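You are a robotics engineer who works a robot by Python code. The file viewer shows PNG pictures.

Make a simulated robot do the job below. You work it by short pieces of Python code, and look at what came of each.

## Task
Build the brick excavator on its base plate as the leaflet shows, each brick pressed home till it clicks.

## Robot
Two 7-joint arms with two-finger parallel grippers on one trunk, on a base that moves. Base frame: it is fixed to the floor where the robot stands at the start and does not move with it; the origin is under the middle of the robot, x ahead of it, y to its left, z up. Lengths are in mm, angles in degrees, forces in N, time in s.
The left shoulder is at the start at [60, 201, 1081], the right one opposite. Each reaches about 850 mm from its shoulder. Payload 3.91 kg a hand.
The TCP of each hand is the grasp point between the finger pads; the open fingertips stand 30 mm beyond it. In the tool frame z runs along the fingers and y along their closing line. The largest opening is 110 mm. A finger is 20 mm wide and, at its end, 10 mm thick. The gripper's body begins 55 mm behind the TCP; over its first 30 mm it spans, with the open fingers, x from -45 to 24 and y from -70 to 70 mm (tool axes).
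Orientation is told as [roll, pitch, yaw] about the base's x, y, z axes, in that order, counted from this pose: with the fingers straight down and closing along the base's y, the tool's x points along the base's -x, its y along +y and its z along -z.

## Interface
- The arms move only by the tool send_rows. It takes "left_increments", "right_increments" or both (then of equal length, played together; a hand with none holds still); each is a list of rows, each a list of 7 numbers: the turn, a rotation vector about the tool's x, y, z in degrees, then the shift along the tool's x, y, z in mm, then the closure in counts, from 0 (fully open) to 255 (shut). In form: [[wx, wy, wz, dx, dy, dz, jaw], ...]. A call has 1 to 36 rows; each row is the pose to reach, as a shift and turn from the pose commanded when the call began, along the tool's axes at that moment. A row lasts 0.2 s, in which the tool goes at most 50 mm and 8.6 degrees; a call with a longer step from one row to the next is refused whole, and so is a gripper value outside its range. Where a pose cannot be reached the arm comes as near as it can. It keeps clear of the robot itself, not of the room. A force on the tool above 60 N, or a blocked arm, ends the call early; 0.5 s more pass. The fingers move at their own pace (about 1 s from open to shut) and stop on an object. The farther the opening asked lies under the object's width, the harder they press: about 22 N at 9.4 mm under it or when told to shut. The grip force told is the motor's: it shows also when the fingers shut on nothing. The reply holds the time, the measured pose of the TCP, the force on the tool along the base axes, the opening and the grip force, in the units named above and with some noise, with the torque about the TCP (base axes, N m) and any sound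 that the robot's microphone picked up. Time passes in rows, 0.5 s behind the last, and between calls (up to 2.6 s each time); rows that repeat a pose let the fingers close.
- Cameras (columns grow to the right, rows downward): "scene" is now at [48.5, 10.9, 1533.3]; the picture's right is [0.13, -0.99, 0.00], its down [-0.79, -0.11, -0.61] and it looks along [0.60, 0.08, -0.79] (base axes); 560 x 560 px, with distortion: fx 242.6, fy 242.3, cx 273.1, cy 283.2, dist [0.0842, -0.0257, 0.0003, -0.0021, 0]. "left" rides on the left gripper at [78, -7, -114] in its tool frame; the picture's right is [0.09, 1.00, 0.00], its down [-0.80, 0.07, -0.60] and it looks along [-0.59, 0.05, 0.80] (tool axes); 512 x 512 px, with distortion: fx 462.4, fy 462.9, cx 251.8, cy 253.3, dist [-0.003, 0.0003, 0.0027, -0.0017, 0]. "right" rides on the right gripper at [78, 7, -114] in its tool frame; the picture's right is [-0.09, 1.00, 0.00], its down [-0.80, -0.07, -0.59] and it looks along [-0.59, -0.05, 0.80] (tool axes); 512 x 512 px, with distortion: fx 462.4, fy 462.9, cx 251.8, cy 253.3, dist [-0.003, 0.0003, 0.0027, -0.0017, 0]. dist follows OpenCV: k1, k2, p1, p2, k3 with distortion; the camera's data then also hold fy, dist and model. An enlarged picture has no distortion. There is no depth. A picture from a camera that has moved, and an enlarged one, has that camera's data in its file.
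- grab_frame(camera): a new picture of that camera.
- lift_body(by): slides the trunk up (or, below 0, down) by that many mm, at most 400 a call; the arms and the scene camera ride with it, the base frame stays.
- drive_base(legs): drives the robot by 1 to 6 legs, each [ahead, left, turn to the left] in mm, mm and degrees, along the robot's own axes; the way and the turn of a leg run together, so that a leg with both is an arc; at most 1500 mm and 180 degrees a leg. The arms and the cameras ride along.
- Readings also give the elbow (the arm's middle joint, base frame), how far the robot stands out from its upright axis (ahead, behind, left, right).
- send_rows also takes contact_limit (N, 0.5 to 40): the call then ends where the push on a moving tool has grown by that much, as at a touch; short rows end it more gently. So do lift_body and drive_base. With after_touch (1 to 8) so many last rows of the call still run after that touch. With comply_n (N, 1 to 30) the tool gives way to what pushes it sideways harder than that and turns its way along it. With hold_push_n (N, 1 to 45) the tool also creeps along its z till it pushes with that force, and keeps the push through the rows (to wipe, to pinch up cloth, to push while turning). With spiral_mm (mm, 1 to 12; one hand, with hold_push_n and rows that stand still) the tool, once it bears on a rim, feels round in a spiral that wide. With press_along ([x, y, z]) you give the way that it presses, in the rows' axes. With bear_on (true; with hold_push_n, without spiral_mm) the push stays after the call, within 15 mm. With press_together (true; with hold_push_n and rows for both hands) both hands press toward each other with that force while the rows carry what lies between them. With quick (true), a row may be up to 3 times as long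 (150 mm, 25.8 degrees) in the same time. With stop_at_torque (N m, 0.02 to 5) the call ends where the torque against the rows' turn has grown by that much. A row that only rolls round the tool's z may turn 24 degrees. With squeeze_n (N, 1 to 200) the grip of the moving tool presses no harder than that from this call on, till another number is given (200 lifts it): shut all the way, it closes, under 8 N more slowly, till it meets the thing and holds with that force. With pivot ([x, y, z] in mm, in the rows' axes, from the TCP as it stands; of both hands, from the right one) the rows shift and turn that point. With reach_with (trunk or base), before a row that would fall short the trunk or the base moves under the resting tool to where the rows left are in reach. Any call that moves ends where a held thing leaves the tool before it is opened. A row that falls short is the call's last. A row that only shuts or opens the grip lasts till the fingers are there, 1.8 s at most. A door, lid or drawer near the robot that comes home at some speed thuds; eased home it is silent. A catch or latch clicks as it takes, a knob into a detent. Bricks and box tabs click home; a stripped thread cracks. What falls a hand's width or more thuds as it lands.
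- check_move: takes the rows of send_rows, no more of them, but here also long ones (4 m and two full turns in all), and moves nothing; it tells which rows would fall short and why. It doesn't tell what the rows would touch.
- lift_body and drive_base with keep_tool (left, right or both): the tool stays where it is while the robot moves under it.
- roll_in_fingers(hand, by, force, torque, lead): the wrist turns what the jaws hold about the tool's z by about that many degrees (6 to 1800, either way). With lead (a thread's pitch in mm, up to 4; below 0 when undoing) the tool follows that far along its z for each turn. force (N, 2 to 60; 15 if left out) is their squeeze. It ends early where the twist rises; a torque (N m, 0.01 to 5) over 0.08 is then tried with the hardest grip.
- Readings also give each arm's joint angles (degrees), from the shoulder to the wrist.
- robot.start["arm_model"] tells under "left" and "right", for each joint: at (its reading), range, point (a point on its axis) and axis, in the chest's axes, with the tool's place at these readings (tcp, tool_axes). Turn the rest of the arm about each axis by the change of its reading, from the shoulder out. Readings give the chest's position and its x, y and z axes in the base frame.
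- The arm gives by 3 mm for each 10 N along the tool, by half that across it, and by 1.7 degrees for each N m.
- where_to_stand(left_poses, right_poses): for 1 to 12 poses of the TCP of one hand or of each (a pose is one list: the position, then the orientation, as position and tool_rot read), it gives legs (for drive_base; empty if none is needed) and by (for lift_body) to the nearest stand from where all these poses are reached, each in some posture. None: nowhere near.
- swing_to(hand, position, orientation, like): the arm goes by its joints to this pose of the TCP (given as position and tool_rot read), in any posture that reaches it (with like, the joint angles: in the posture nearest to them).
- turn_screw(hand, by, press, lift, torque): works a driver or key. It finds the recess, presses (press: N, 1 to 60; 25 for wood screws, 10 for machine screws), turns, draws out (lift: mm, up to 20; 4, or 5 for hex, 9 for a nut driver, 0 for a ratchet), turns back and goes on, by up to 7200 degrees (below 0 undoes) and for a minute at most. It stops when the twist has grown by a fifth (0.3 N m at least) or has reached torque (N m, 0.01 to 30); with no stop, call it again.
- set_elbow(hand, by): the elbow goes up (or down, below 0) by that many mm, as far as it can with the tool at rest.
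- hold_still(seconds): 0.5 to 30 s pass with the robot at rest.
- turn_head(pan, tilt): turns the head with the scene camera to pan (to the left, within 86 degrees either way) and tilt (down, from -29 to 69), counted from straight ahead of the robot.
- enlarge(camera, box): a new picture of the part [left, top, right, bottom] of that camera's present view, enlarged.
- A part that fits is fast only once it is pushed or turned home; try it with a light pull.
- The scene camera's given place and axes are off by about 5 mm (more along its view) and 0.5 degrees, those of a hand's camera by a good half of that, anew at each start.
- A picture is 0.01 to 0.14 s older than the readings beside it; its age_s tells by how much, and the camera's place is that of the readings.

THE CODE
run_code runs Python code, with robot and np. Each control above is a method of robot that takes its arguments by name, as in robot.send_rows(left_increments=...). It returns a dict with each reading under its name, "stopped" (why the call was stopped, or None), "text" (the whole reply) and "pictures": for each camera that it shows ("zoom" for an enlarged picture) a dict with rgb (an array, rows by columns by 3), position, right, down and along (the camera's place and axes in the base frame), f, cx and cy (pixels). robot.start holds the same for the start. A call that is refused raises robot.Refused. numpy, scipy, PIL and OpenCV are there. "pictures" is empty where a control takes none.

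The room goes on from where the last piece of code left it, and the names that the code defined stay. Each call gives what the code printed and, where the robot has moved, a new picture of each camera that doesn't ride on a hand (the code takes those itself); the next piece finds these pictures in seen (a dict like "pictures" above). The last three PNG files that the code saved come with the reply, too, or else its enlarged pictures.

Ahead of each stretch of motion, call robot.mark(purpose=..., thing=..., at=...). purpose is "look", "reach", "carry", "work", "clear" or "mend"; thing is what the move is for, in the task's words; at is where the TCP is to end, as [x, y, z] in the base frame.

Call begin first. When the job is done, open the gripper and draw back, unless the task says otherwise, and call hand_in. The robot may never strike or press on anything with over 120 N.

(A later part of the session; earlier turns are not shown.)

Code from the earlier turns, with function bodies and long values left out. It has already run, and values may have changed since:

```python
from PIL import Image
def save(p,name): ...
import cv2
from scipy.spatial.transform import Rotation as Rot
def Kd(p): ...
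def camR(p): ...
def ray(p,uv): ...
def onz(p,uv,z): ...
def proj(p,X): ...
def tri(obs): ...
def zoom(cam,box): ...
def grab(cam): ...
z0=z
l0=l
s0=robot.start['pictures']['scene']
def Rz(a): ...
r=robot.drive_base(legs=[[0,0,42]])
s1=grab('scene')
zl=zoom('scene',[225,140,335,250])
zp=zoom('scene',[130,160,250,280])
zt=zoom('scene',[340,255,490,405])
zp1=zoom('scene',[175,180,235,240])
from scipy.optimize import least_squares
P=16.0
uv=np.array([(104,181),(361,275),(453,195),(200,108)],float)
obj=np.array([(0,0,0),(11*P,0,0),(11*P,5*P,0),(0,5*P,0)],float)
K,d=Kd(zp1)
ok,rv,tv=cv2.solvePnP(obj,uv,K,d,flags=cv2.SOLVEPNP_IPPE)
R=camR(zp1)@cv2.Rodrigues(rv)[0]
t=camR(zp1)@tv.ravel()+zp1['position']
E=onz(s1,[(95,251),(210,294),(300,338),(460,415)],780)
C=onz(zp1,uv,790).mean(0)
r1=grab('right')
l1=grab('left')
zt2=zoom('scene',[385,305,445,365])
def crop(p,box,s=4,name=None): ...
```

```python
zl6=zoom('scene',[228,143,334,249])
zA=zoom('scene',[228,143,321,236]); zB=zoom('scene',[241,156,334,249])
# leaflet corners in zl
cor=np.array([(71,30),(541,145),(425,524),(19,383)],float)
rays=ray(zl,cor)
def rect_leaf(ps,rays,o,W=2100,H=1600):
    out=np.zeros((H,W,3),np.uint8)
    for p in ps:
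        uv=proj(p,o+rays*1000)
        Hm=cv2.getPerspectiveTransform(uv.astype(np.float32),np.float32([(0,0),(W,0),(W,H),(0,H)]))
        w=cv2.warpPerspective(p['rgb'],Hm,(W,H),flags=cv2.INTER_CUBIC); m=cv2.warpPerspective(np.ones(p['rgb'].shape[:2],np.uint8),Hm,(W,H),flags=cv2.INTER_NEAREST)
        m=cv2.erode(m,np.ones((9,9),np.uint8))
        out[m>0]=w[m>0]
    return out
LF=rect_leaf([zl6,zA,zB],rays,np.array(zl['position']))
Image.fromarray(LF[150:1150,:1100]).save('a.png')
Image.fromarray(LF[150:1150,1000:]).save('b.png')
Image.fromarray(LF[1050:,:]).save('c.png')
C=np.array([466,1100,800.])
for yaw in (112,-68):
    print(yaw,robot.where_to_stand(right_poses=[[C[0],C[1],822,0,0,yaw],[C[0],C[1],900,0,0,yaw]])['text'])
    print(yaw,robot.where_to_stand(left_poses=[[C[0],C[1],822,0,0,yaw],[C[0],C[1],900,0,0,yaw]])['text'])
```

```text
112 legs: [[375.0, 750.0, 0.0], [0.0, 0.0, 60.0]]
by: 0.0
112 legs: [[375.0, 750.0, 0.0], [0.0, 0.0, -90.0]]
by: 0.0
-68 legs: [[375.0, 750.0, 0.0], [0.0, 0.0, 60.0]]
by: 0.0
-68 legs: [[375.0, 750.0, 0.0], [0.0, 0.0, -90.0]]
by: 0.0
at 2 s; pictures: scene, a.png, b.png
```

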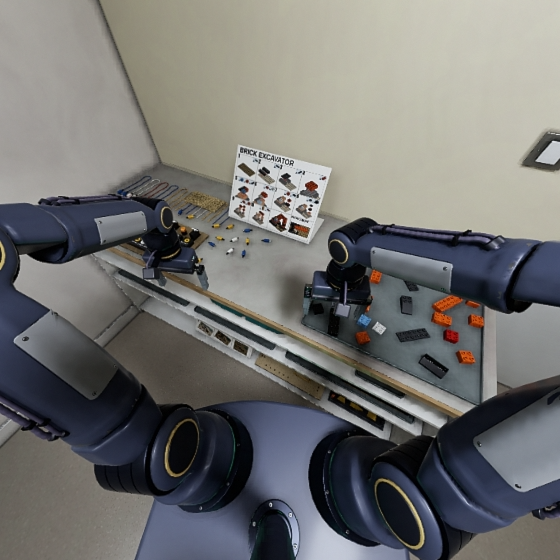

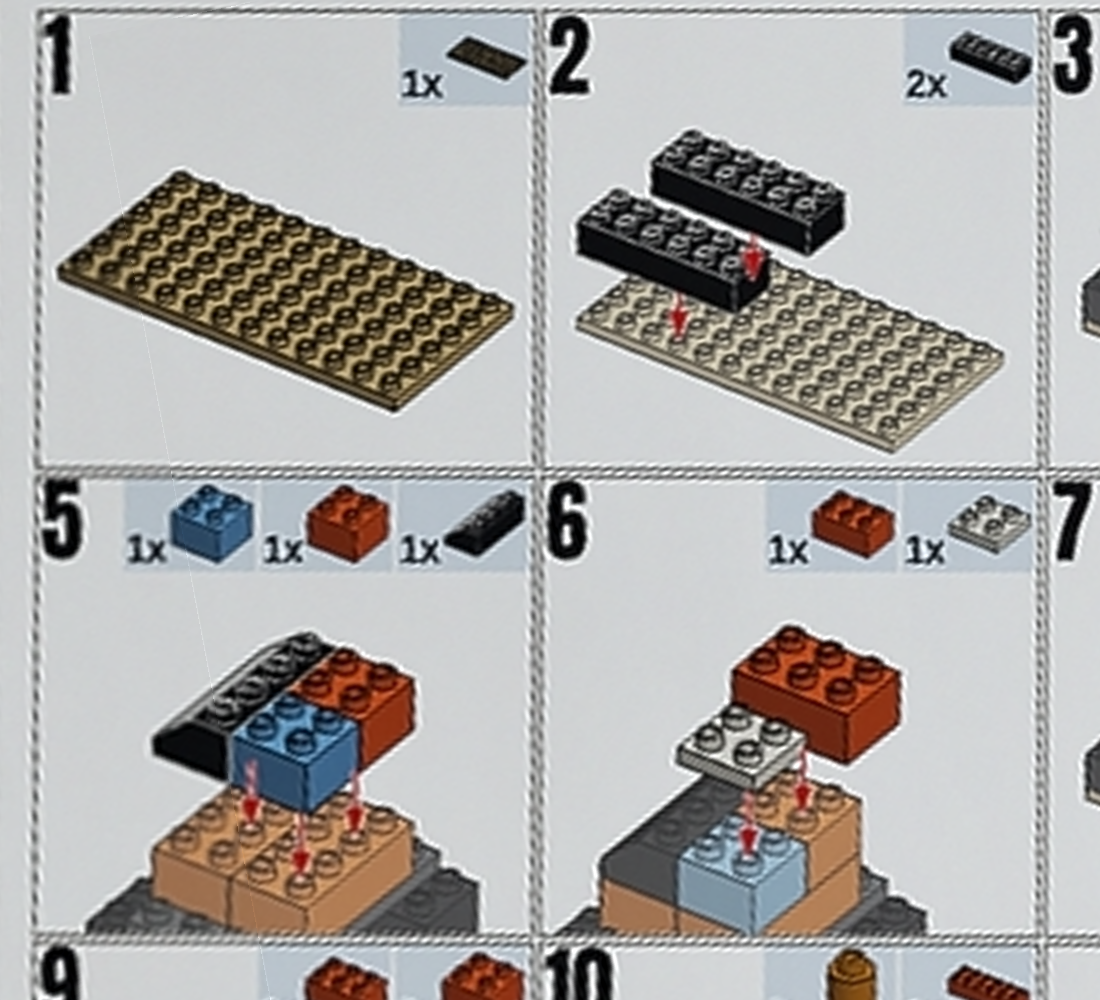

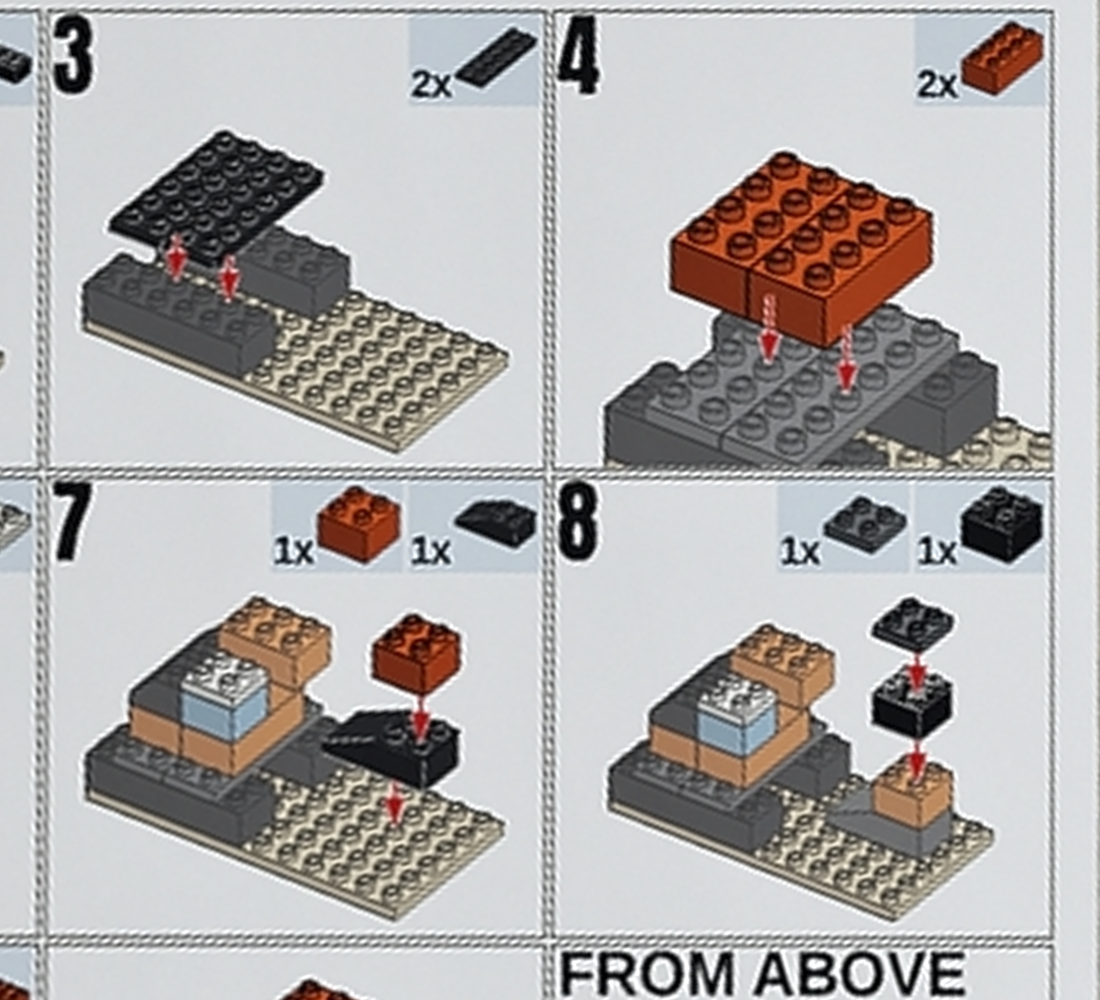

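View /workdir/runs/start0/c.png

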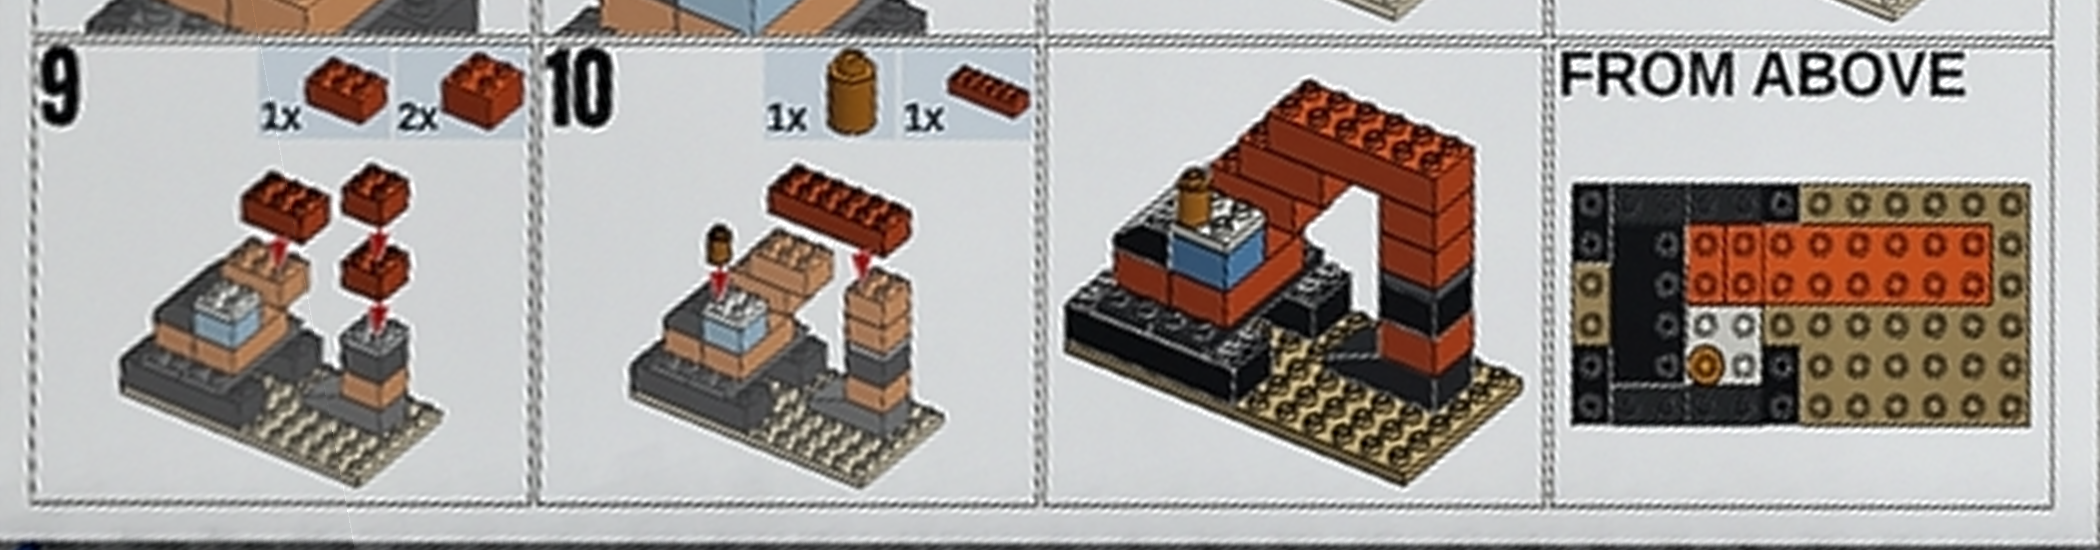

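```python
TH=22.0
def toT(p): return np.array(p,float)@Rz(TH)
def frT(p): return np.array(p,float)@Rz(TH).T
print('edge l1',toT(onz(l1,[(0,88),(200,175),(410,268)],790)), toT(onz(l1,[(0,70),(200,160),(410,252)],790)))
print('edge r1',toT(onz(r1,[(100,30),(300,88),(500,140)],790)))
print('edge s0',toT(onz(s0,[(130,371),(365,314)],790)))
print('edge z0',toT(onz(z0,[(0,512),(550,378)],790)))
print('tray',toT(onz(z0,[(77,452),(50,143),(458,70)],798)),toT(onz(zt,[(516,548)],798)))
print('plate',toT(onz(zp1,uv,800)))
print('leaf bottom',toT(onz(zl,cor[2:],790)))
W=np.linalg.norm(np.diff(onz(zl,cor[2:],790),axis=0)); print(W)
for Hh in (0.72,0.75,0.78):
    ob=np.array([(0,Hh*W,0),(W,Hh*W,0),(W,0,0),(0,0,0)])
    ok,rv,tv=cv2.solvePnP(ob,cor,*Kd(zl),flags=cv2.SOLVEPNP_IPPE)
    X=(ob@cv2.Rodrigues(rv)[0].T+tv.ravel())@camR(zl).T+zl['position']; print(Hh,toT(X).round(),np.abs(proj(zl,X)-cor).max())
print('plugs',toT(onz(s1,[(266,241),(248,230),(246,241),(243,253),(229,251),(234,239)],795)))
print('box',toT(onz(zp,[(363,350),(295,415)],800)))
```

```text
edge l1 [[392.1  280.54 790.  ]
 [394.89 441.   790.  ]
 [399.48 659.19 790.  ]] [[378.67 278.73 790.  ]
 [382.28 435.98 790.  ]
 [383.97 647.55 790.  ]]
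edge r1 [[394.7  -64.25 790.  ]
 [395.64  92.12 790.  ]
 [391.31 270.24 790.  ]]
edge s0 [[ 389.71  338.03  790.  ]
 [ 390.02 -426.46  790.  ]]
edge z0 [[ 394.8   201.2   790.  ]
 [ 399.   -327.89  790.  ]]
tray [[ 431.58  128.83  798.  ]
 [ 843.6   129.06  798.  ]
 [ 847.19 -392.29  798.  ]] [[ 439.61 -390.8   798.  ]]
plate [[803.22 931.24 800.  ]
 [800.96 757.79 800.  ]
 [881.91 756.27 800.  ]
 [883.34 929.72 800.  ]]
leaf bottom [[807.12 258.9  790.  ]
 [803.39 676.44 790.  ]]
417.56205507808784
0.72 [[ 948.  676. 1055.]
 [ 948.  258. 1059.]
 [ 800.  256.  797.]
 [ 800.  674.  793.]] 0.33747598787761035
0.75 [[ 961.  685. 1052.]
 [ 993.  269. 1032.]
 [ 848.  271.  754.]
 [ 816.  687.  774.]] 4.02222400683263
0.78 [[ 960.  686. 1055.]
 [1026.  276. 1011.]
 [ 894.  287.  713.]
 [ 828.  697.  758.]] 8.498811565621736
plugs [[733.54 430.8  795.  ]
 [758.31 538.7  795.  ]
 [691.83 508.3  795.  ]
 [623.26 480.65 795.  ]
 [605.2  539.03 795.  ]
 [677.56 561.61 795.  ]]
box [[639.67 666.64 800.  ]
 [541.34 667.77 800.  ]]
at 2 s; pictures: none, as the robot has not moved
```

```python
state=dict(r=None)
def upd(r):
    if 'left_position' in r: state['r']=r
    return r
upd(robot.grab_frame(camera='scene')) ; 
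if state['r'] is None: state['r']=r
def basepose(): return np.array(state['r']['robot x, y, heading'])
def leg_to(xyT,hdT,frm=None):
    b=basepose() if frm is None else frm
    g=frT([xyT[0],xyT[1],0]); d=(g-[b[0],b[1],0])@Rz(b[2]); th=np.radians(hdT+TH-b[2])
    if abs(th)<1e-4: return [float(d[0]),float(d[1]),0.]
    V=np.array([[np.sin(th),-(1-np.cos(th))],[1-np.cos(th),np.sin(th)]])/th
    v=np.linalg.solve(V,d[:2]); return [float(v[0]),float(v[1]),float(np.degrees(th))]
print(state['r'].keys()); print(basepose())
print(leg_to((60,700),-45))
```

```text
dict_keys(['stopped', 'text', 'clock', 'left_position', 'left_tool_rot', 'left_ft_force', 'left_moment', 'left_opening', 'left_grip_force', 'left_joint angles', 'left_elbow', 'right_position', 'right_tool_rot', 'right_ft_force', 'right_moment', 'right_opening', 'right_grip_force', 'right_joint angles', 'right_elbow', 'trunk travel left (down, up)', 'robot x, y, heading', 'stands out', 'chest position', 'chest axes', 'head pan, tilt', 'pictures'])
[-3.1  0.  42.4]
[-92.37670252032123, 735.4730868093317, -65.4]
at 2 s; pictures: none, as the robot has not moved
```

```python
robot.mark(purpose='reach',thing='base plate',at=[305,795,1025])
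r=upd(robot.drive_base(legs=[leg_to((60,700),-45)]))
print(r['text'])
b=basepose(); print(toT([b[0],b[1],0]),b[2]-TH)
```

```text
clock: 6.2
left_position: [300.1, 807.5, 1024.5]
left_tool_rot: [-0.2, 0.1, -22.6]
left_ft_force: [-0.1, 0.3, 0.2]
left_moment: [0.01, -0.01, 0.01]
left_opening: 109.9
left_grip_force: 0.0
left_joint angles: [2.8, 15.6, -6.4, 102.7, -20.9, 60.3, 1.3]
left_elbow: [53.9, 918.2, 1383.4]
right_position: [96.4, 460.5, 1049.0]
right_tool_rot: [-0.1, 0.1, -22.5]
right_ft_force: [0.3, 0.6, 0.0]
right_moment: [-0.01, -0.03, -0.05]
right_opening: 110.0
right_grip_force: 0.1
right_joint angles: [-26.5, 18.2, 2.5, 110.8, -20.6, 62.7, 40.4]
right_elbow: [-170.8, 374.9, 1397.9]
trunk travel left (down, up): [-525.0, 65.0]
robot x, y, heading: [-212.0, 681.6, -22.3]
stands out: [468.0, 287.0, 383.0, 335.0]
chest position: [-207.8, 681.8, 1081.6]
chest axes: [[0.9237, -0.3831, -0.0015], [0.3831, 0.9237, -0.0016], [0.002, 0.0009, 1.0]]
head pan, tilt: [7.6, 52.5]
cut short: leg 1
[ 58.77 711.39   0.  ] -44.3
at 6 s; pictures: scene
```

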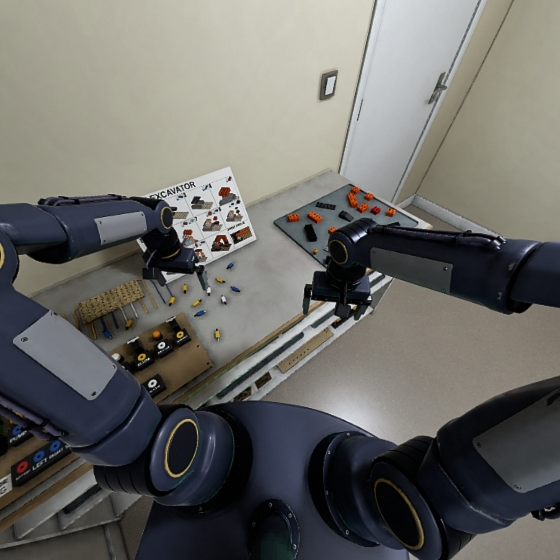

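```python
print({k:v for k,v in r.items() if k not in('text','pictures') and not k.startswith(('left','right'))})
s2=grab('scene')
zp2=zoom('scene',[65,255,160,350]); save(zp2,'a.png')
save(zoom('scene',[75,290,120,335]),'b.png')
save(zoom('scene',[110,270,155,315]),'c.png')
```

```text
{'stopped': None, 'clock': 6.2, 'trunk travel left (down, up)': [-525.0, 65.0], 'robot x, y, heading': [-212.0, 681.6, -22.3], 'stands out': [468.0, 287.0, 383.0, 335.0], 'chest position': [-207.8, 681.8, 1081.6], 'chest axes': [[0.9237, -0.3831, -0.0015], [0.3831, 0.9237, -0.0016], [0.002, 0.0009, 1.0]], 'head pan, tilt': [7.6, 52.5], 'cut short': 'leg 1'}
at 6 s; pictures: a.png, b.png, c.png
```

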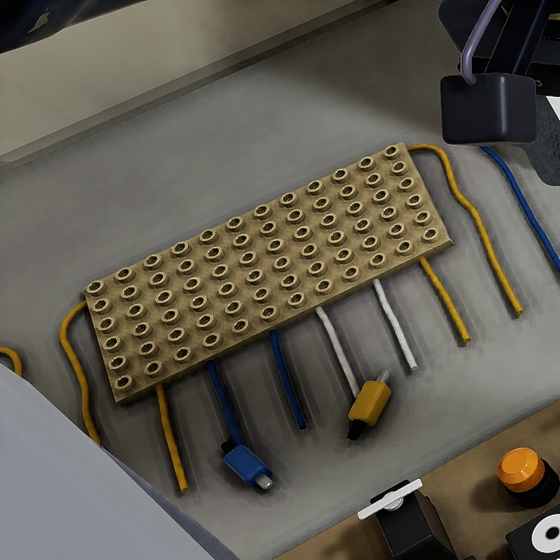

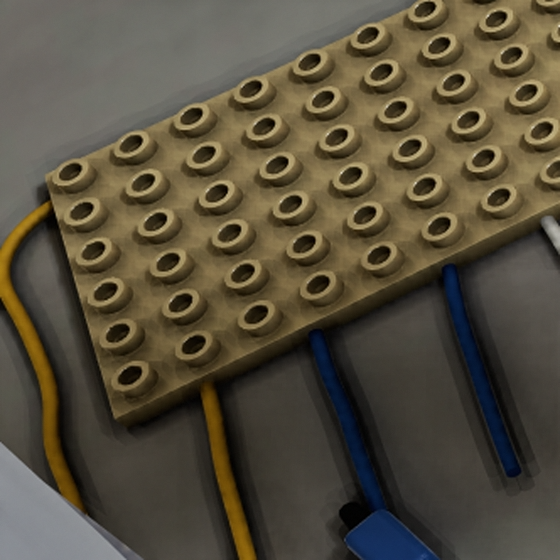

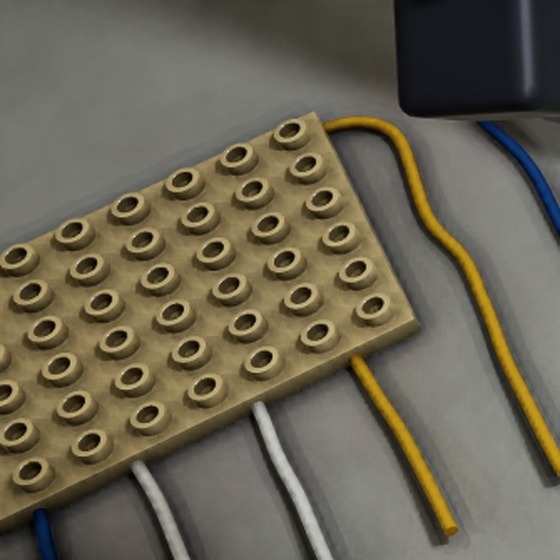

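```python
from scipy import ndimage as ndi
def T4(R=np.eye(3),t=(0,0,0)):
    M=np.eye(4);M[:3,:3]=R;M[:3,3]=t;return M
def app(M,X): return np.array(X,float)@M[:3,:3].T+M[:3,3]
def poseT(x,y,z,yaw): return T4(Rz(yaw+TH),frT([x,y,z]))
def showT(M):
    e=Rot.from_matrix(Rz(-TH)@M[:3,:3]).as_euler('xyz',degrees=True); return np.r_[toT(M[:3,3]),e]
def fproj(p,X):
    Xc=(X-np.array(p['position']))@camR(p); x=Xc[...,0]/Xc[...,2]; y=Xc[...,1]/Xc[...,2]
    if 'dist' in p:
        k1,k2,p1,p2,k3=p['dist']; r2=x*x+y*y; f=1+k1*r2+k2*r2*r2+k3*r2**3
        x,y=x*f+2*p1*x*y+p2*(r2+2*x*x), y*f+p1*(r2+2*y*y)+2*p2*x*y
    return np.stack([p['f']*x+p['cx'],p.get('fy',p['f'])*y+p['cy']],-1)
def rectify(p,M,ex,ey,res=5,z=0):
    xs=np.arange(-ex*res,ex*res+1)/res; ys=-np.arange(-ey*res,ey*res+1)/res
    G=np.stack(list(np.meshgrid(xs,ys))+[np.full((len(ys),len(xs)),z)],-1)
    uvv=fproj(p,app(M,G)).astype(np.float32)
    return cv2.remap(p['rgb'],uvv[...,0],uvv[...,1],cv2.INTER_CUBIC)
uv2=np.array([(124,382),(430,233),(392,150),(95,286)],float)
X=onz(zp2,uv2,800); print(toT(X),toT(X.mean(0)),[np.linalg.norm(X[i]-X[(i+1)%4]).round(1) for i in range(4)])
ok,rv,tv=cv2.solvePnP(obj-[88,40,0],uv2,*Kd(zp2),flags=cv2.SOLVEPNP_IPPE)
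Mp=T4(camR(zp2)@cv2.Rodrigues(rv)[0],camR(zp2)@tv.ravel()+zp2['position']); print(showT(Mp))
Image.fromarray(rectify(zp2,Mp,110,60,6)).save('a.png')
```

```text
[[798.13 932.22 800.  ]
 [796.35 758.26 800.  ]
 [874.85 755.63 800.  ]
 [877.57 930.51 800.  ]] [836.73 844.16 800.  ] [np.float64(174.0), np.float64(78.5), np.float64(174.9), np.float64(79.5)]
[841.   845.22 795.74  -0.39  -0.74 -91.48]
at 6 s; pictures: a.png
```

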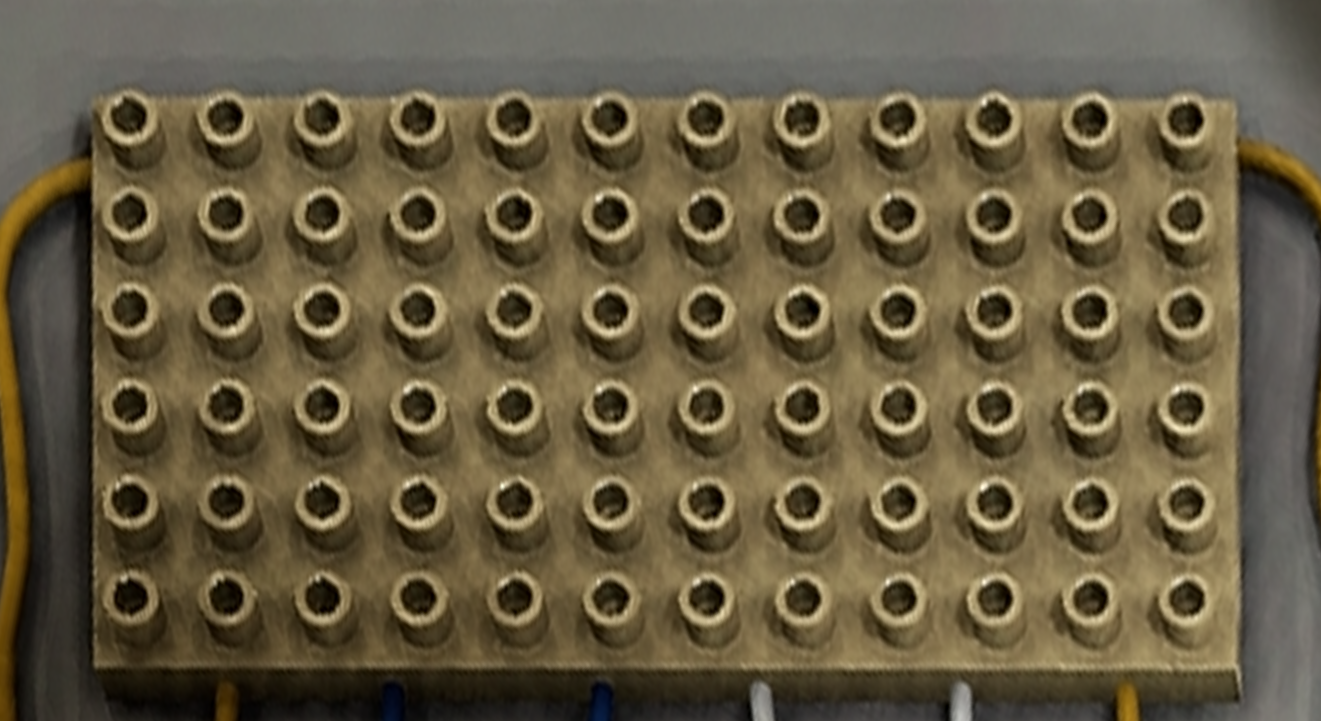

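```python
RO,RI=4.7,2.95
def ringkern(res,sig=0.22):
    n=int((RO+1.2)*res); yy,xx=np.mgrid[-n:n+1,-n:n+1]/res; rr=np.hypot(xx,yy)+1e-9
    w=np.exp(-(rr-RO)**2/(2*sig**2))/RO+np.exp(-(rr-RI)**2/(2*sig**2))/RI; w/=w.sum()
    return (w*(xx*xx-yy*yy)/rr**2).astype(np.float32),(w*2*xx*yy/rr**2).astype(np.float32)
def ringmap(im,res,blur=0.2,eps=None):
    f=np.sqrt(im.astype(np.float32)+6); f=cv2.GaussianBlur(f,(0,0),max(blur*res,0.6))
    gx=cv2.Sobel(f,cv2.CV_32F,1,0)*res/8; gy=cv2.Sobel(f,cv2.CV_32F,0,1)*res/8
    a=(gx*gx-gy*gy).mean(-1); b=(2*gx*gy).mean(-1); m=(gx*gx+gy*gy).mean(-1)
    loc=cv2.GaussianBlur(m,(0,0),2.5*res)
    den=m+1.0*loc+0.02
    k1,k2=ringkern(res)
    return cv2.filter2D(a/den,-1,k1)+cv2.filter2D(b/den,-1,k2)
def grid(nx,ny,z=0.):
    return np.array([((i-(nx-1)/2)*P,(j-(ny-1)/2)*P,z) for i in range(nx) for j in range(ny)])
def detect(p,M,studs,win=2.0,res=8,thr=0.12):
    "image positions of stud tops near where pose M puts them"
    out=[];H,W=p['rgb'].shape[:2]
    for i,s in enumerate(studs):
        c=fproj(p,app(M,s+np.array([[0,0,0],[RO,0,0],[-RO,0,0],[0,RO,0],[0,-RO,0]])))
        if c.min()<1 or c[:,0].max()>W-2 or c[:,1].max()>H-2: continue
        e=int(np.ceil(RO+win+2.5)); Ms=M@T4(t=s)
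        S=ringmap(rectify(p,Ms,e,e,res),res); w=int(win*res); n=e*res
        sub=S[n-w:n+w+1,n-w:n+w+1]; iy,ix=np.unravel_index(sub.argmax(),sub.shape)
        if sub[iy,ix]<thr or iy in(0,2*w) or ix in(0,2*w): continue
        q=lambda a,b,c_:0.5*(a-c_)/(a-2*b+c_)
        dx=(ix-w+q(*sub[iy,ix-1:ix+2]))/res; dy=-(iy-w+q(*sub[iy-1:iy+2,ix]))/res
        out.append((i,fproj(p,app(Ms,[dx,dy,0])),sub[iy,ix]))
    return out
def dpose(M,x):
    return T4(t=x[:3])@T4(Rot.from_rotvec(np.radians(x[3:6])).as_matrix()@M[:3,:3],M[:3,3])
def fitpose(ps,M,studs,sig=(50,50,50,.01,.01,20),win=2.0,it=2,thr=0.12,M0=None,verbose=True):
    M0=M if M0 is None else M0; sig=np.array(sig,float); x=np.zeros(6)
    for k in range(it):
        D=[(p,detect(p,M,studs,win if k==0 else min(win,1.0),thr=thr)) for p in ps]; D=[(p,d) for p,d in D if d]
        if not D: 
            if verbose: print('no studs')
            return M,dict(n=0,rms=9,D=[])
        def res_(x):
            Mx=dpose(M0,x); o=[]
            for p,d in D:
                Xw=app(Mx,studs[[i for i,_,_ in d]]); dist=np.linalg.norm(Xw-np.array(p['position']),axis=1)
                o.append(((fproj(p,Xw)-np.array([u for _,u,_ in d]))*(dist/p['f'])[:,None]).ravel())
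            return np.concatenate(o)
        def f(x):
            e=res_(x)/0.1; e=np.sign(e)*np.sqrt(2*4*(np.sqrt(1+e*e/4)-1)); return np.r_[e,x/sig]
        x=least_squares(f,x,x_scale=np.minimum(sig,1)).x; M=dpose(M0,x)
    e=res_(x); info=dict(n=len(e)//2,rms=float(np.sqrt((e**2).mean())),med=float(np.median(np.abs(e))),score=float(np.mean([s for _,d in D for _,_,s in d])),D=D,x=x)
    if verbose: print('fit',showT(M),'n',info['n'],'rms %.2f med %.2f score %.2f'%(info['rms'],info['med'],info['score']))
    return M,info
def overlay(p,items,scale=1):
    im=cv2.resize(p['rgb'],None,fx=scale,fy=scale,interpolation=cv2.INTER_CUBIC).copy(); a=np.linspace(0,2*np.pi,13)[:-1]
    for M,studs,col in items:
        for s in studs:
            for u in (fproj(p,app(M,s+np.c_[RO*np.cos(a),RO*np.sin(a),0*a]))+.5)*scale-.5:
                if np.abs(u).max()<5000: cv2.circle(im,(int(u[0]*16),int(u[1]*16)),14,col,-1,cv2.LINE_AA,4)
    return im
BASE=grid(12,6)
Mp6,inf=fitpose([zp2],Mp,BASE,sig=(50,50,50,5,5,20))
x=showT(Mp6); Mp,inf=fitpose([zp2],poseT(*x[:3],x[5]),BASE)
print([round(s,2) for _,_,s in inf['D'][0][1]][:20])

# ---- motion helpers
R0=np.diag([-1.,1,-1])
def toolR(rpy): return Rot.from_euler('xyz',rpy,degrees=True).as_matrix()@R0
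def tcp(h,r=None):
    r=r or state['r']; return T4(toolR(r[h+'_tool_rot']),r[h+'_position'])
def down(x,y,z,yaw): return T4(Rz(yaw+TH)@R0,frT([x,y,z]))
def showH(M): return np.r_[toT(M[:3,3]),Rot.from_matrix(Rz(-TH)@M[:3,:3]@R0).as_euler('xyz',degrees=True)]
def row(A,B,jaw):
    D=np.linalg.inv(A)@B; return [float(v) for v in np.r_[Rot.from_matrix(D[:3,:3]).as_rotvec(degrees=True),D[:3,3]]]+[float(jaw)]
print(showH(tcp('left')),showH(tcp('right')))
A=tcp('left')
print(robot.check_move(left_increments=[row(A,down(841,845,z,-91.5),0) for z in (900,850,817)])['text'])
```

```text
fit [841.99 845.7  795.03  -0.37  -0.48 -91.35] n 72 rms 0.03 med 0.02 score 0.56
fit [843.15 845.94 793.85  -0.03  -0.05 -91.09] n 72 rms 0.20 med 0.13 score 0.56
[np.float32(0.53), np.float32(0.55), np.float32(0.55), np.float32(0.55), np.float32(0.54), np.float32(0.54), np.float32(0.55), np.float32(0.57), np.float32(0.55), np.float32(0.57), np.float32(0.57), np.float32(0.55), np.float32(0.54), np.float32(0.55), np.float32(0.59), np.float32(0.6), np.float32(0.58), np.float32(0.54), np.float32(0.61), np.float32(0.56)]
[ 580.74  636.28 1024.5    -0.2     0.1   -44.6 ] [ 261.89  390.86 1049.     -0.1     0.1   -44.5 ]
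every row is in reach
at 6 s; pictures: scene
```

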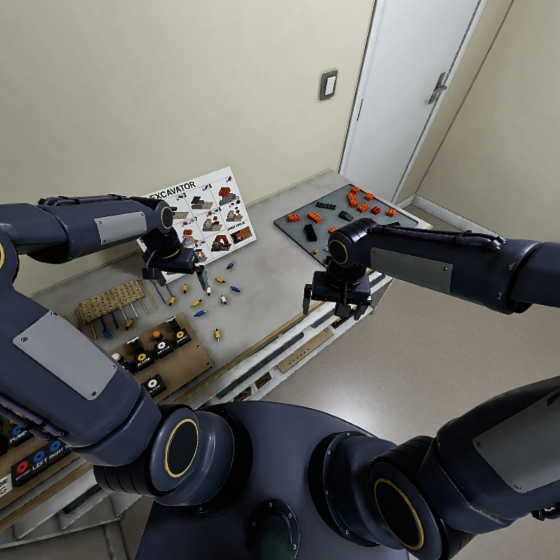

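```python
from scipy.spatial.transform import Slerp
def path(A,wps,vmax=45.,wmax=8.0,rad=30.,acc=16.,vend=None,rv=None):
    "rounded polyline through wps; returns a pose per row"
    Ps=[A]+list(wps); pos=np.array([M[:3,3] for M in Ps])
    # rotation vectors (base axes) from the start, unwrapped
    R=[np.zeros(3)]
    for i in range(1,len(Ps)):
        v=Rot.from_matrix(Ps[i][:3,:3]@A[:3,:3].T).as_rotvec(); n=np.linalg.norm(v)
        if n>1e-6:
            alt=v*(n-2*np.pi)/n
            if np.linalg.norm(alt-R[-1])<np.linalg.norm(v-R[-1]): v=alt
        R.append(v)
    k=np.degrees(1)*vmax/wmax; Q=np.c_[pos,np.array(R)*k]
    pts=[Q[0]]
    for i in range(1,len(Q)-1):
        a=Q[i-1]-Q[i]; b=Q[i+1]-Q[i]; la,lb=np.linalg.norm(a),np.linalg.norm(b)
        if la<1e-6 or lb<1e-6: continue
        ra=min(rad,la*(.5 if i>1 else .8)); rb=min(rad,lb*(.5 if i<len(Q)-2 else .8))
        for t in np.linspace(0,1,15): pts.append(Q[i]+(1-t)**2*a/la*ra+t*t*b/lb*rb)
    pts.append(Q[-1]); pts=np.array(pts); d=np.diff(pts,axis=0)
    s=np.r_[0,np.cumsum(np.maximum(np.linalg.norm(d[:,:3],axis=1),np.linalg.norm(d[:,3:],axis=1)))]; L=s[-1]
    n=1
    while True:
        i=np.arange(n); st=np.minimum(np.minimum((i+.7)*acc,(n-1-i+.5)*acc),vmax)
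        if st.sum()>=L: break
        n+=1
    si=np.cumsum(st)/st.sum()*L
    q=np.array([np.interp(si,s,pts[:,j]) for j in range(6)]).T
    return [T4(Rot.from_rotvec(v[3:]/k).as_matrix()@A[:3,:3],v[:3]) for v in q]
JAW={'left':0.,'right':0.}
def jaw_of(mm): return float(np.clip(255*(1-mm/110.),0,255))
def brief(r,h):
    print(h,'t',r['clock'],showH(tcp(h,r)),'F',np.array(r[h+'_ft_force'])@Rz(TH),'open',r[h+'_opening'],'grip',r[h+'_grip_force'],'q',r[h+'_joint angles'],'stopped:',r['stopped'],{k:v for k,v in r.items() if k not in BASEKEYS})
BASEKEYS=set(state['r'].keys())-{'cut short'}
def send(plan,**kw):
    "plan: {hand:(poses,jaws)}"
    n=max(len(v[0]) for v in plan.values()); args={}
    for h,(ps,js) in plan.items():
        A=tcp(h); js=[js]*len(ps) if np.isscalar(js) else list(js)
        ps=list(ps)+[ps[-1]]*(n-len(ps)); js=js+[js[-1]]*(n-len(js))
        args[h+'_increments']=[row(A,B,j) for B,j in zip(ps,js)]; JAW[h]=js[-1]
    r=upd(robot.send_rows(**args,**kw))
    for h in plan: brief(r,h)
    return r
def go(h,wps,jaw=None,pk={},**kw):
    ps=path(tcp(h),wps,**pk); return send({h:(ps,JAW[h] if jaw is None else jaw)},**kw)
def mark(purpose,thing,M): robot.mark(purpose=purpose,thing=thing,at=[float(round(v,1)) for v in M[:3,3]])
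G=down(842,846,880,-91.3)
mark('reach','base plate',down(842,846,817,-91.3))
r=go('left',[down(825,840,930,-91.3),G])
l2=grab('left'); save(l2,'a.png')
```

```text
left t 9.5 [841.07 846.03 881.8    0.1    0.3  -91.1 ] F [ 0.04 -0.45  0.7 ] open 109.9 grip 0.1 q [45.2, 51.9, -1.4, 47.3, -14.1, 66.6, -88.6] stopped: None {"left joints allow a turn about the tool's z of": [90.0, -280.0]}
at 10 s; pictures: scene, a.png
```

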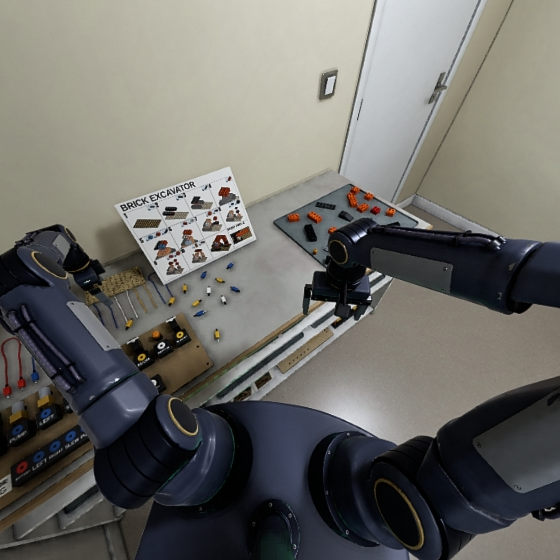

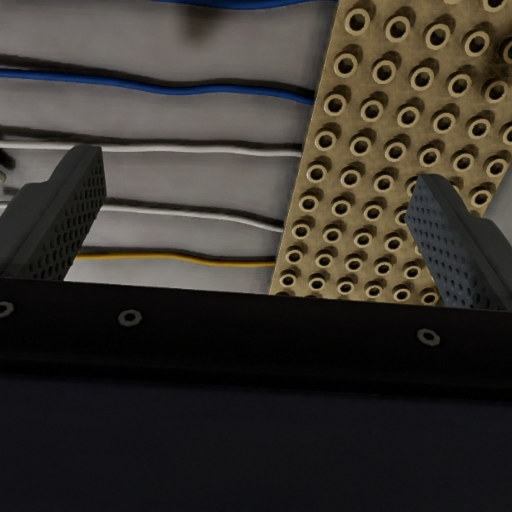

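```python
print({k:v for k,v in l2.items() if k!='rgb'})
s3=grab('scene'); A=tcp('left')
print('tcp in scene',proj(s3,A[:3,3]), 'plate',proj(s3,Mp[:3,3]))
uvh=np.array([(358,21),(346,64),(335,104),(326,140),(317,173),(309,203),(302,231),(295,256),(289,280)],float)
for zz in (795,760,720,700):
    X=toT(onz(l2,uvh,zz)); print(zz,X[0],X[-1],np.linalg.norm(X[0]-X[-1])/8)
    X=toT(onz(zp2,uv2,zz)); print('   scene',X[0],X[1],np.linalg.norm(X[0]-X[1])/11)
save(zoom('scene',[40,230,160,350]),'a.png')
```

```text
{'position': array([ 427.6, 1170. ,  995.3]), 'right': array([0.9 , 0.44, 0.  ]), 'down': array([ 0.35, -0.73,  0.59]), 'along': array([ 0.26, -0.53, -0.81]), 'f': 462.4, 'cx': 251.8, 'cy': 253.3, 'fy': 462.9, 'dist': array([-0.,  0.,  0., -0.,  0.]), 'model': 'radial', 'age_s': 0.097}
tcp in scene [ 96.11 284.55] plate [110.6  299.14]
795 [879.2  893.96 795.  ] [867.05 760.68 795.  ] 16.72849128053482
   scene [802.87 933.91 795.  ] [801.08 758.76 795.  ] 15.923798574620223
760 [886.96 888.6  760.  ] [872.69 732.03 760.  ] 19.651592602645263
   scene [836.02 945.69 760.  ] [834.14 762.24 760.  ] 16.678685409391594
720 [895.84 882.47 720.  ] [879.14 699.3  720.  ] 22.992279827914334
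   scene [873.91 959.16 720.  ] [871.93 766.22 720.  ] 17.541413220558873
700 [900.28 879.41 700.  ] [882.37 682.93 700.  ] 24.6626234405489
   scene [892.85 965.9  700.  ] [890.83 768.21 700.  ] 17.97277712614252
at 10 s; pictures: a.png
```

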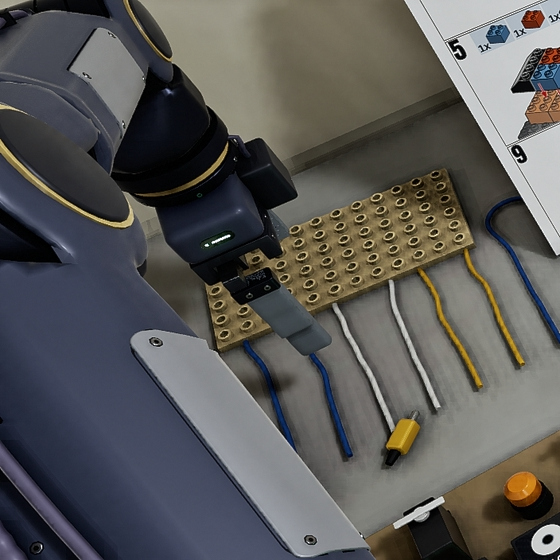

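```python
zp3=zoom('scene',[60,245,153,338]); save(zp3,'a.png')
l3=grab('left')
print(np.abs(l3['rgb'].astype(int)-l2['rgb']).mean())
X=toT(onz(l2,uvh,802)); yaw=np.degrees(np.arctan2(*(X[-1]-X[0])[[1,0]])); print(yaw,X)
# last row seen in the hand picture is next to the plate's right end
best=None
for k in (1,2):
    c=X[-1]+Rz(yaw)@np.array([-88+16*k,40,0])
    M,inf=fitpose([l3],poseT(c[0],c[1],802,yaw),BASE,sig=(50,50,50,3,3,20),win=4,it=3)
    print(k,proj(zp3,app(M,BASE[[0,5,66,71]])))
    if k==1: Mh=M
Image.fromarray(overlay(l3,[(Mh,BASE,(255,0,0))],2)).save('b.png')
```

```text
3.776423136393229
-95.20796508237243 [[877.65 895.03 802.  ]
 [875.98 879.21 802.  ]
 [874.33 862.97 802.  ]
 [873.11 846.9  802.  ]
 [871.53 830.74 802.  ]
 [870.06 814.71 802.  ]
 [868.8  798.46 802.  ]
 [867.2  782.71 802.  ]
 [865.92 766.41 802.  ]]
fit [911.41 835.67 804.14   0.14   0.08 -95.3 ] n 45 rms 0.03 med 0.02 score 0.57
1 [[126.34 343.  ]
 [109.14 248.79]
 [437.92 218.26]
 [408.41 134.88]]
fit [909.93 819.74 804.12   0.14   0.08 -95.3 ] n 45 rms 0.03 med 0.02 score 0.57
2 [[156.33 331.  ]
 [137.87 237.85]
 [464.37 207.67]
 [433.89 125.18]]
at 10 s; pictures: a.png, b.png
```

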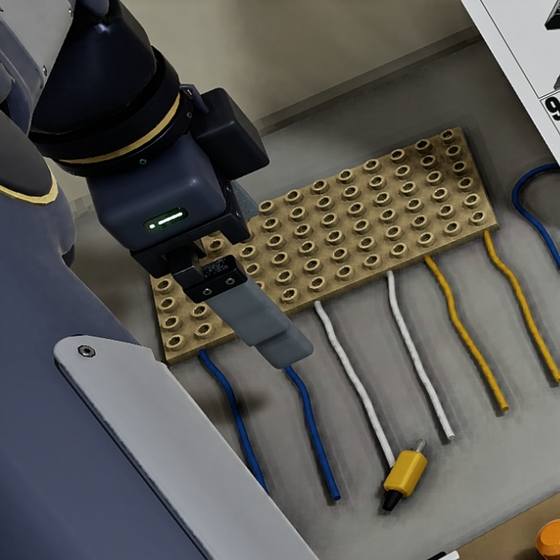

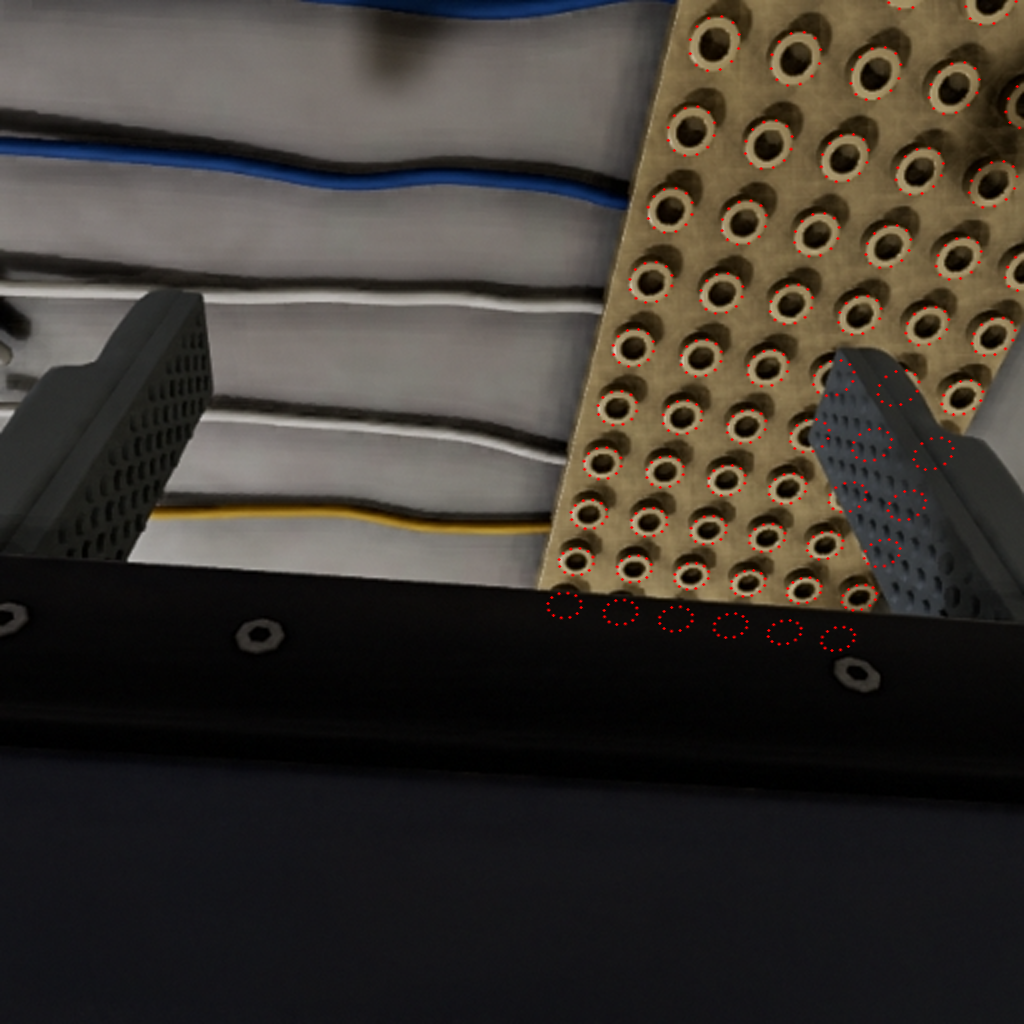

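```python
X=toT(onz(zp3,[(176,342),(478,217),(447,134)],795)); print(X)
c=(X[0]+X[2])/2
Ms,inf=fitpose([zp3],poseT(*c,-95.3),BASE,sig=(50,50,50,3,3,20),win=3,it=3)
A=tcp('left')
print(robot.check_move(left_increments=[row(A,down(910,820,z,-95.3),0) for z in (880,850,822)])['text'])
print(robot.where_to_stand(left_poses=[list(frT([910,820,z]))+[0,0,TH-95.3] for z in (822,870)])['text'])
print(state['r']['text'])
```

```text
[[872.7  906.5  795.  ]
 [858.7  732.14 795.  ]
 [939.23 724.64 795.  ]]
fit [906.26 815.91 795.43  -0.33  -0.52 -95.25] n 60 rms 0.10 med 0.03 score 0.55
left hand would fall short: row 1, 2, 3 (row 1: joint 4 at its end (1 is at the shoulder); short by 14.0 mm and 1.0 degrees; no clear posture reaches the last pose from here; it does with the base 100.0 mm ahead and 0.0 to the left; it does with the tool turned by [26.0, -14.0, 0.0] degrees about the base axes; with reach_with the robot looks for a place from which the rows are in reach)
legs: None
by: None
clock: 9.5
left_position: [462.9, 1099.5, 881.8]
left_tool_rot: [0.1, 0.3, -69.1]
left_ft_force: [0.2, -0.4, 0.7]
left_moment: [0.0, 0.02, -0.01]
left_opening: 109.9
left_grip_force: 0.1
left_joint angles: [45.2, 51.9, -1.4, 47.3, -14.1, 66.6, -88.6]
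left_elbow: [190.1, 1001.7, 1212.1]
right_position: [96.2, 460.0, 1049.0]
right_tool_rot: [-0.1, 0.1, -22.5]
right_ft_force: [0.2, -0.7, 0.7]
right_moment: [-0.01, 0.01, 0.01]
right_opening: 110.0
right_grip_force: 0.1
right_joint angles: [-26.5, 18.2, 2.5, 110.8, -20.6, 62.7, 40.4]
right_elbow: [-170.8, 374.9, 1397.9]
left joints allow a turn about the tool's z of: [90.0, -280.0]
trunk travel left (down, up): [-525.0, 65.0]
robot x, y, heading: [-212.2, 681.2, -22.3]
stands out: [521.0, 287.0, 720.0, 336.0]
chest position: [-208.1, 680.5, 1079.5]
chest axes: [[0.924, -0.3825, -0.0018], [0.3825, 0.924, -0.0012], [0.0021, 0.0005, 1.0]]
head pan, tilt: [7.6, 52.5]
at 10 s; pictures: scene
```

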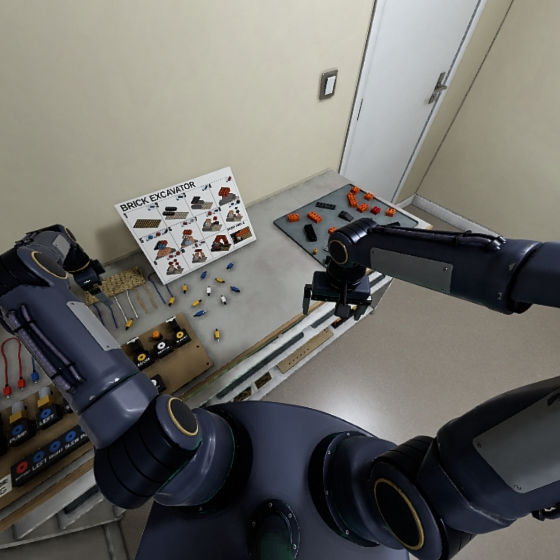

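```python
mark('reach','base plate',down(870,846,882,-91.3))
b=basepose(); bT=toT([b[0],b[1],0])
r=upd(robot.drive_base(legs=[leg_to((bT[0]+29,bT[1]),b[2]-TH)]))
brief(r,'left'); b=basepose(); print(toT([b[0],b[1],0]),b[2]-TH)
l4=grab('left')
M4,inf=fitpose([l4],poseT(909.9,819.7,804,-95.3),BASE,sig=(50,50,50,3,3,20),win=5,it=3)
save(l4,'a.png')
A=tcp('left'); x=showT(M4)
print(robot.check_move(left_increments=[row(A,down(x[0],x[1],z,x[5]),0) for z in (880,850,822)])['text'])
```

```text
left t 10.9 [869.36 846.36 883.1    0.1    0.3  -91.1 ] F [0.06 0.41 0.3 ] open 109.9 grip 0.0 q [45.2, 51.9, -1.4, 47.3, -14.1, 66.6, -88.6] stopped: None {}
[ 92.8  709.39   0.  ] -44.5
fit [911.04 819.34 805.41   0.18   0.07 -95.23] n 53 rms 0.03 med 0.02 score 0.59
every row is in reach
at 11 s; pictures: scene, a.png
```

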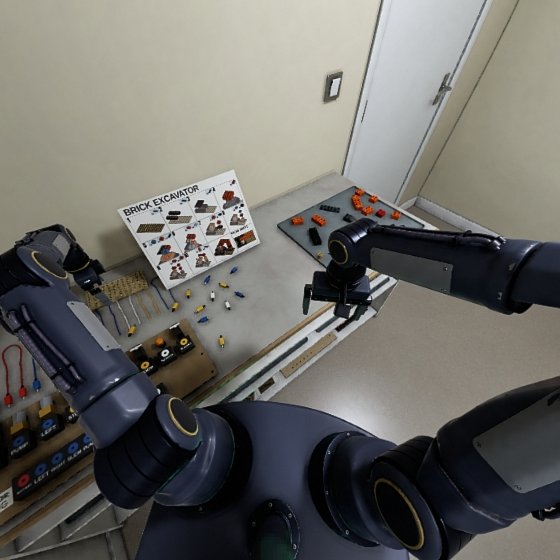

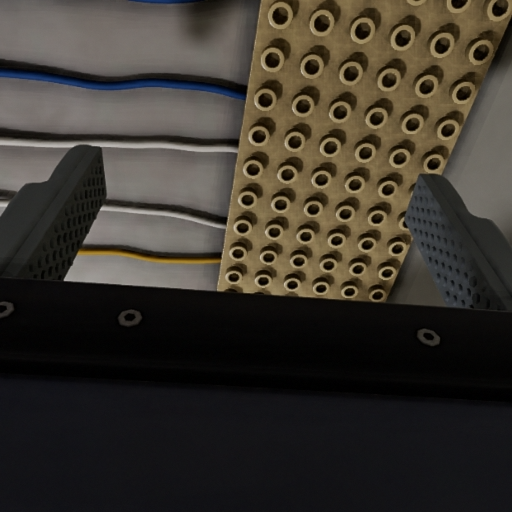

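```python
A=tcp('left')
pts=np.array([(sx*10,sy*55,30) for sx in(1,-1) for sy in(-1,1)]+[(10,-65,30),(10,65,30)],float)
print(proj(l4,app(A,pts)))
za=zoom('left',[40,130,130,220]); zb=zoom('left',[390,160,480,250])
def dots(p,X,col=(255,0,0),im=None):
    im=p['rgb'].copy() if im is None else im
    for u in proj(p,X): cv2.circle(im,(int(u[0]),int(u[1])),3,col,-1)
    return im
def gam(im,g=0.55): return (255*(im/255.)**g).astype(np.uint8)
Image.fromarray(np.hstack([dots(za,app(A,pts),im=gam(za['rgb'])),dots(zb,app(A,pts),im=gam(zb['rgb']))])).save('a.png')
print(np.linalg.inv(A)@T4(camR(l4),l4['position']))
```

```text
[[ 85.99 149.59]
 [410.52 176.07]
 [ 92.91 201.85]
 [394.87 224.62]
 [ 55.18 147.16]
 [438.72 178.44]]
[[   0.09   -0.8    -0.59   78.22]
 [   1.      0.07    0.05   -6.02]
 [  -0.     -0.6     0.8  -113.4 ]
 [   0.      0.      0.      1.  ]]
at 11 s; pictures: a.png
```

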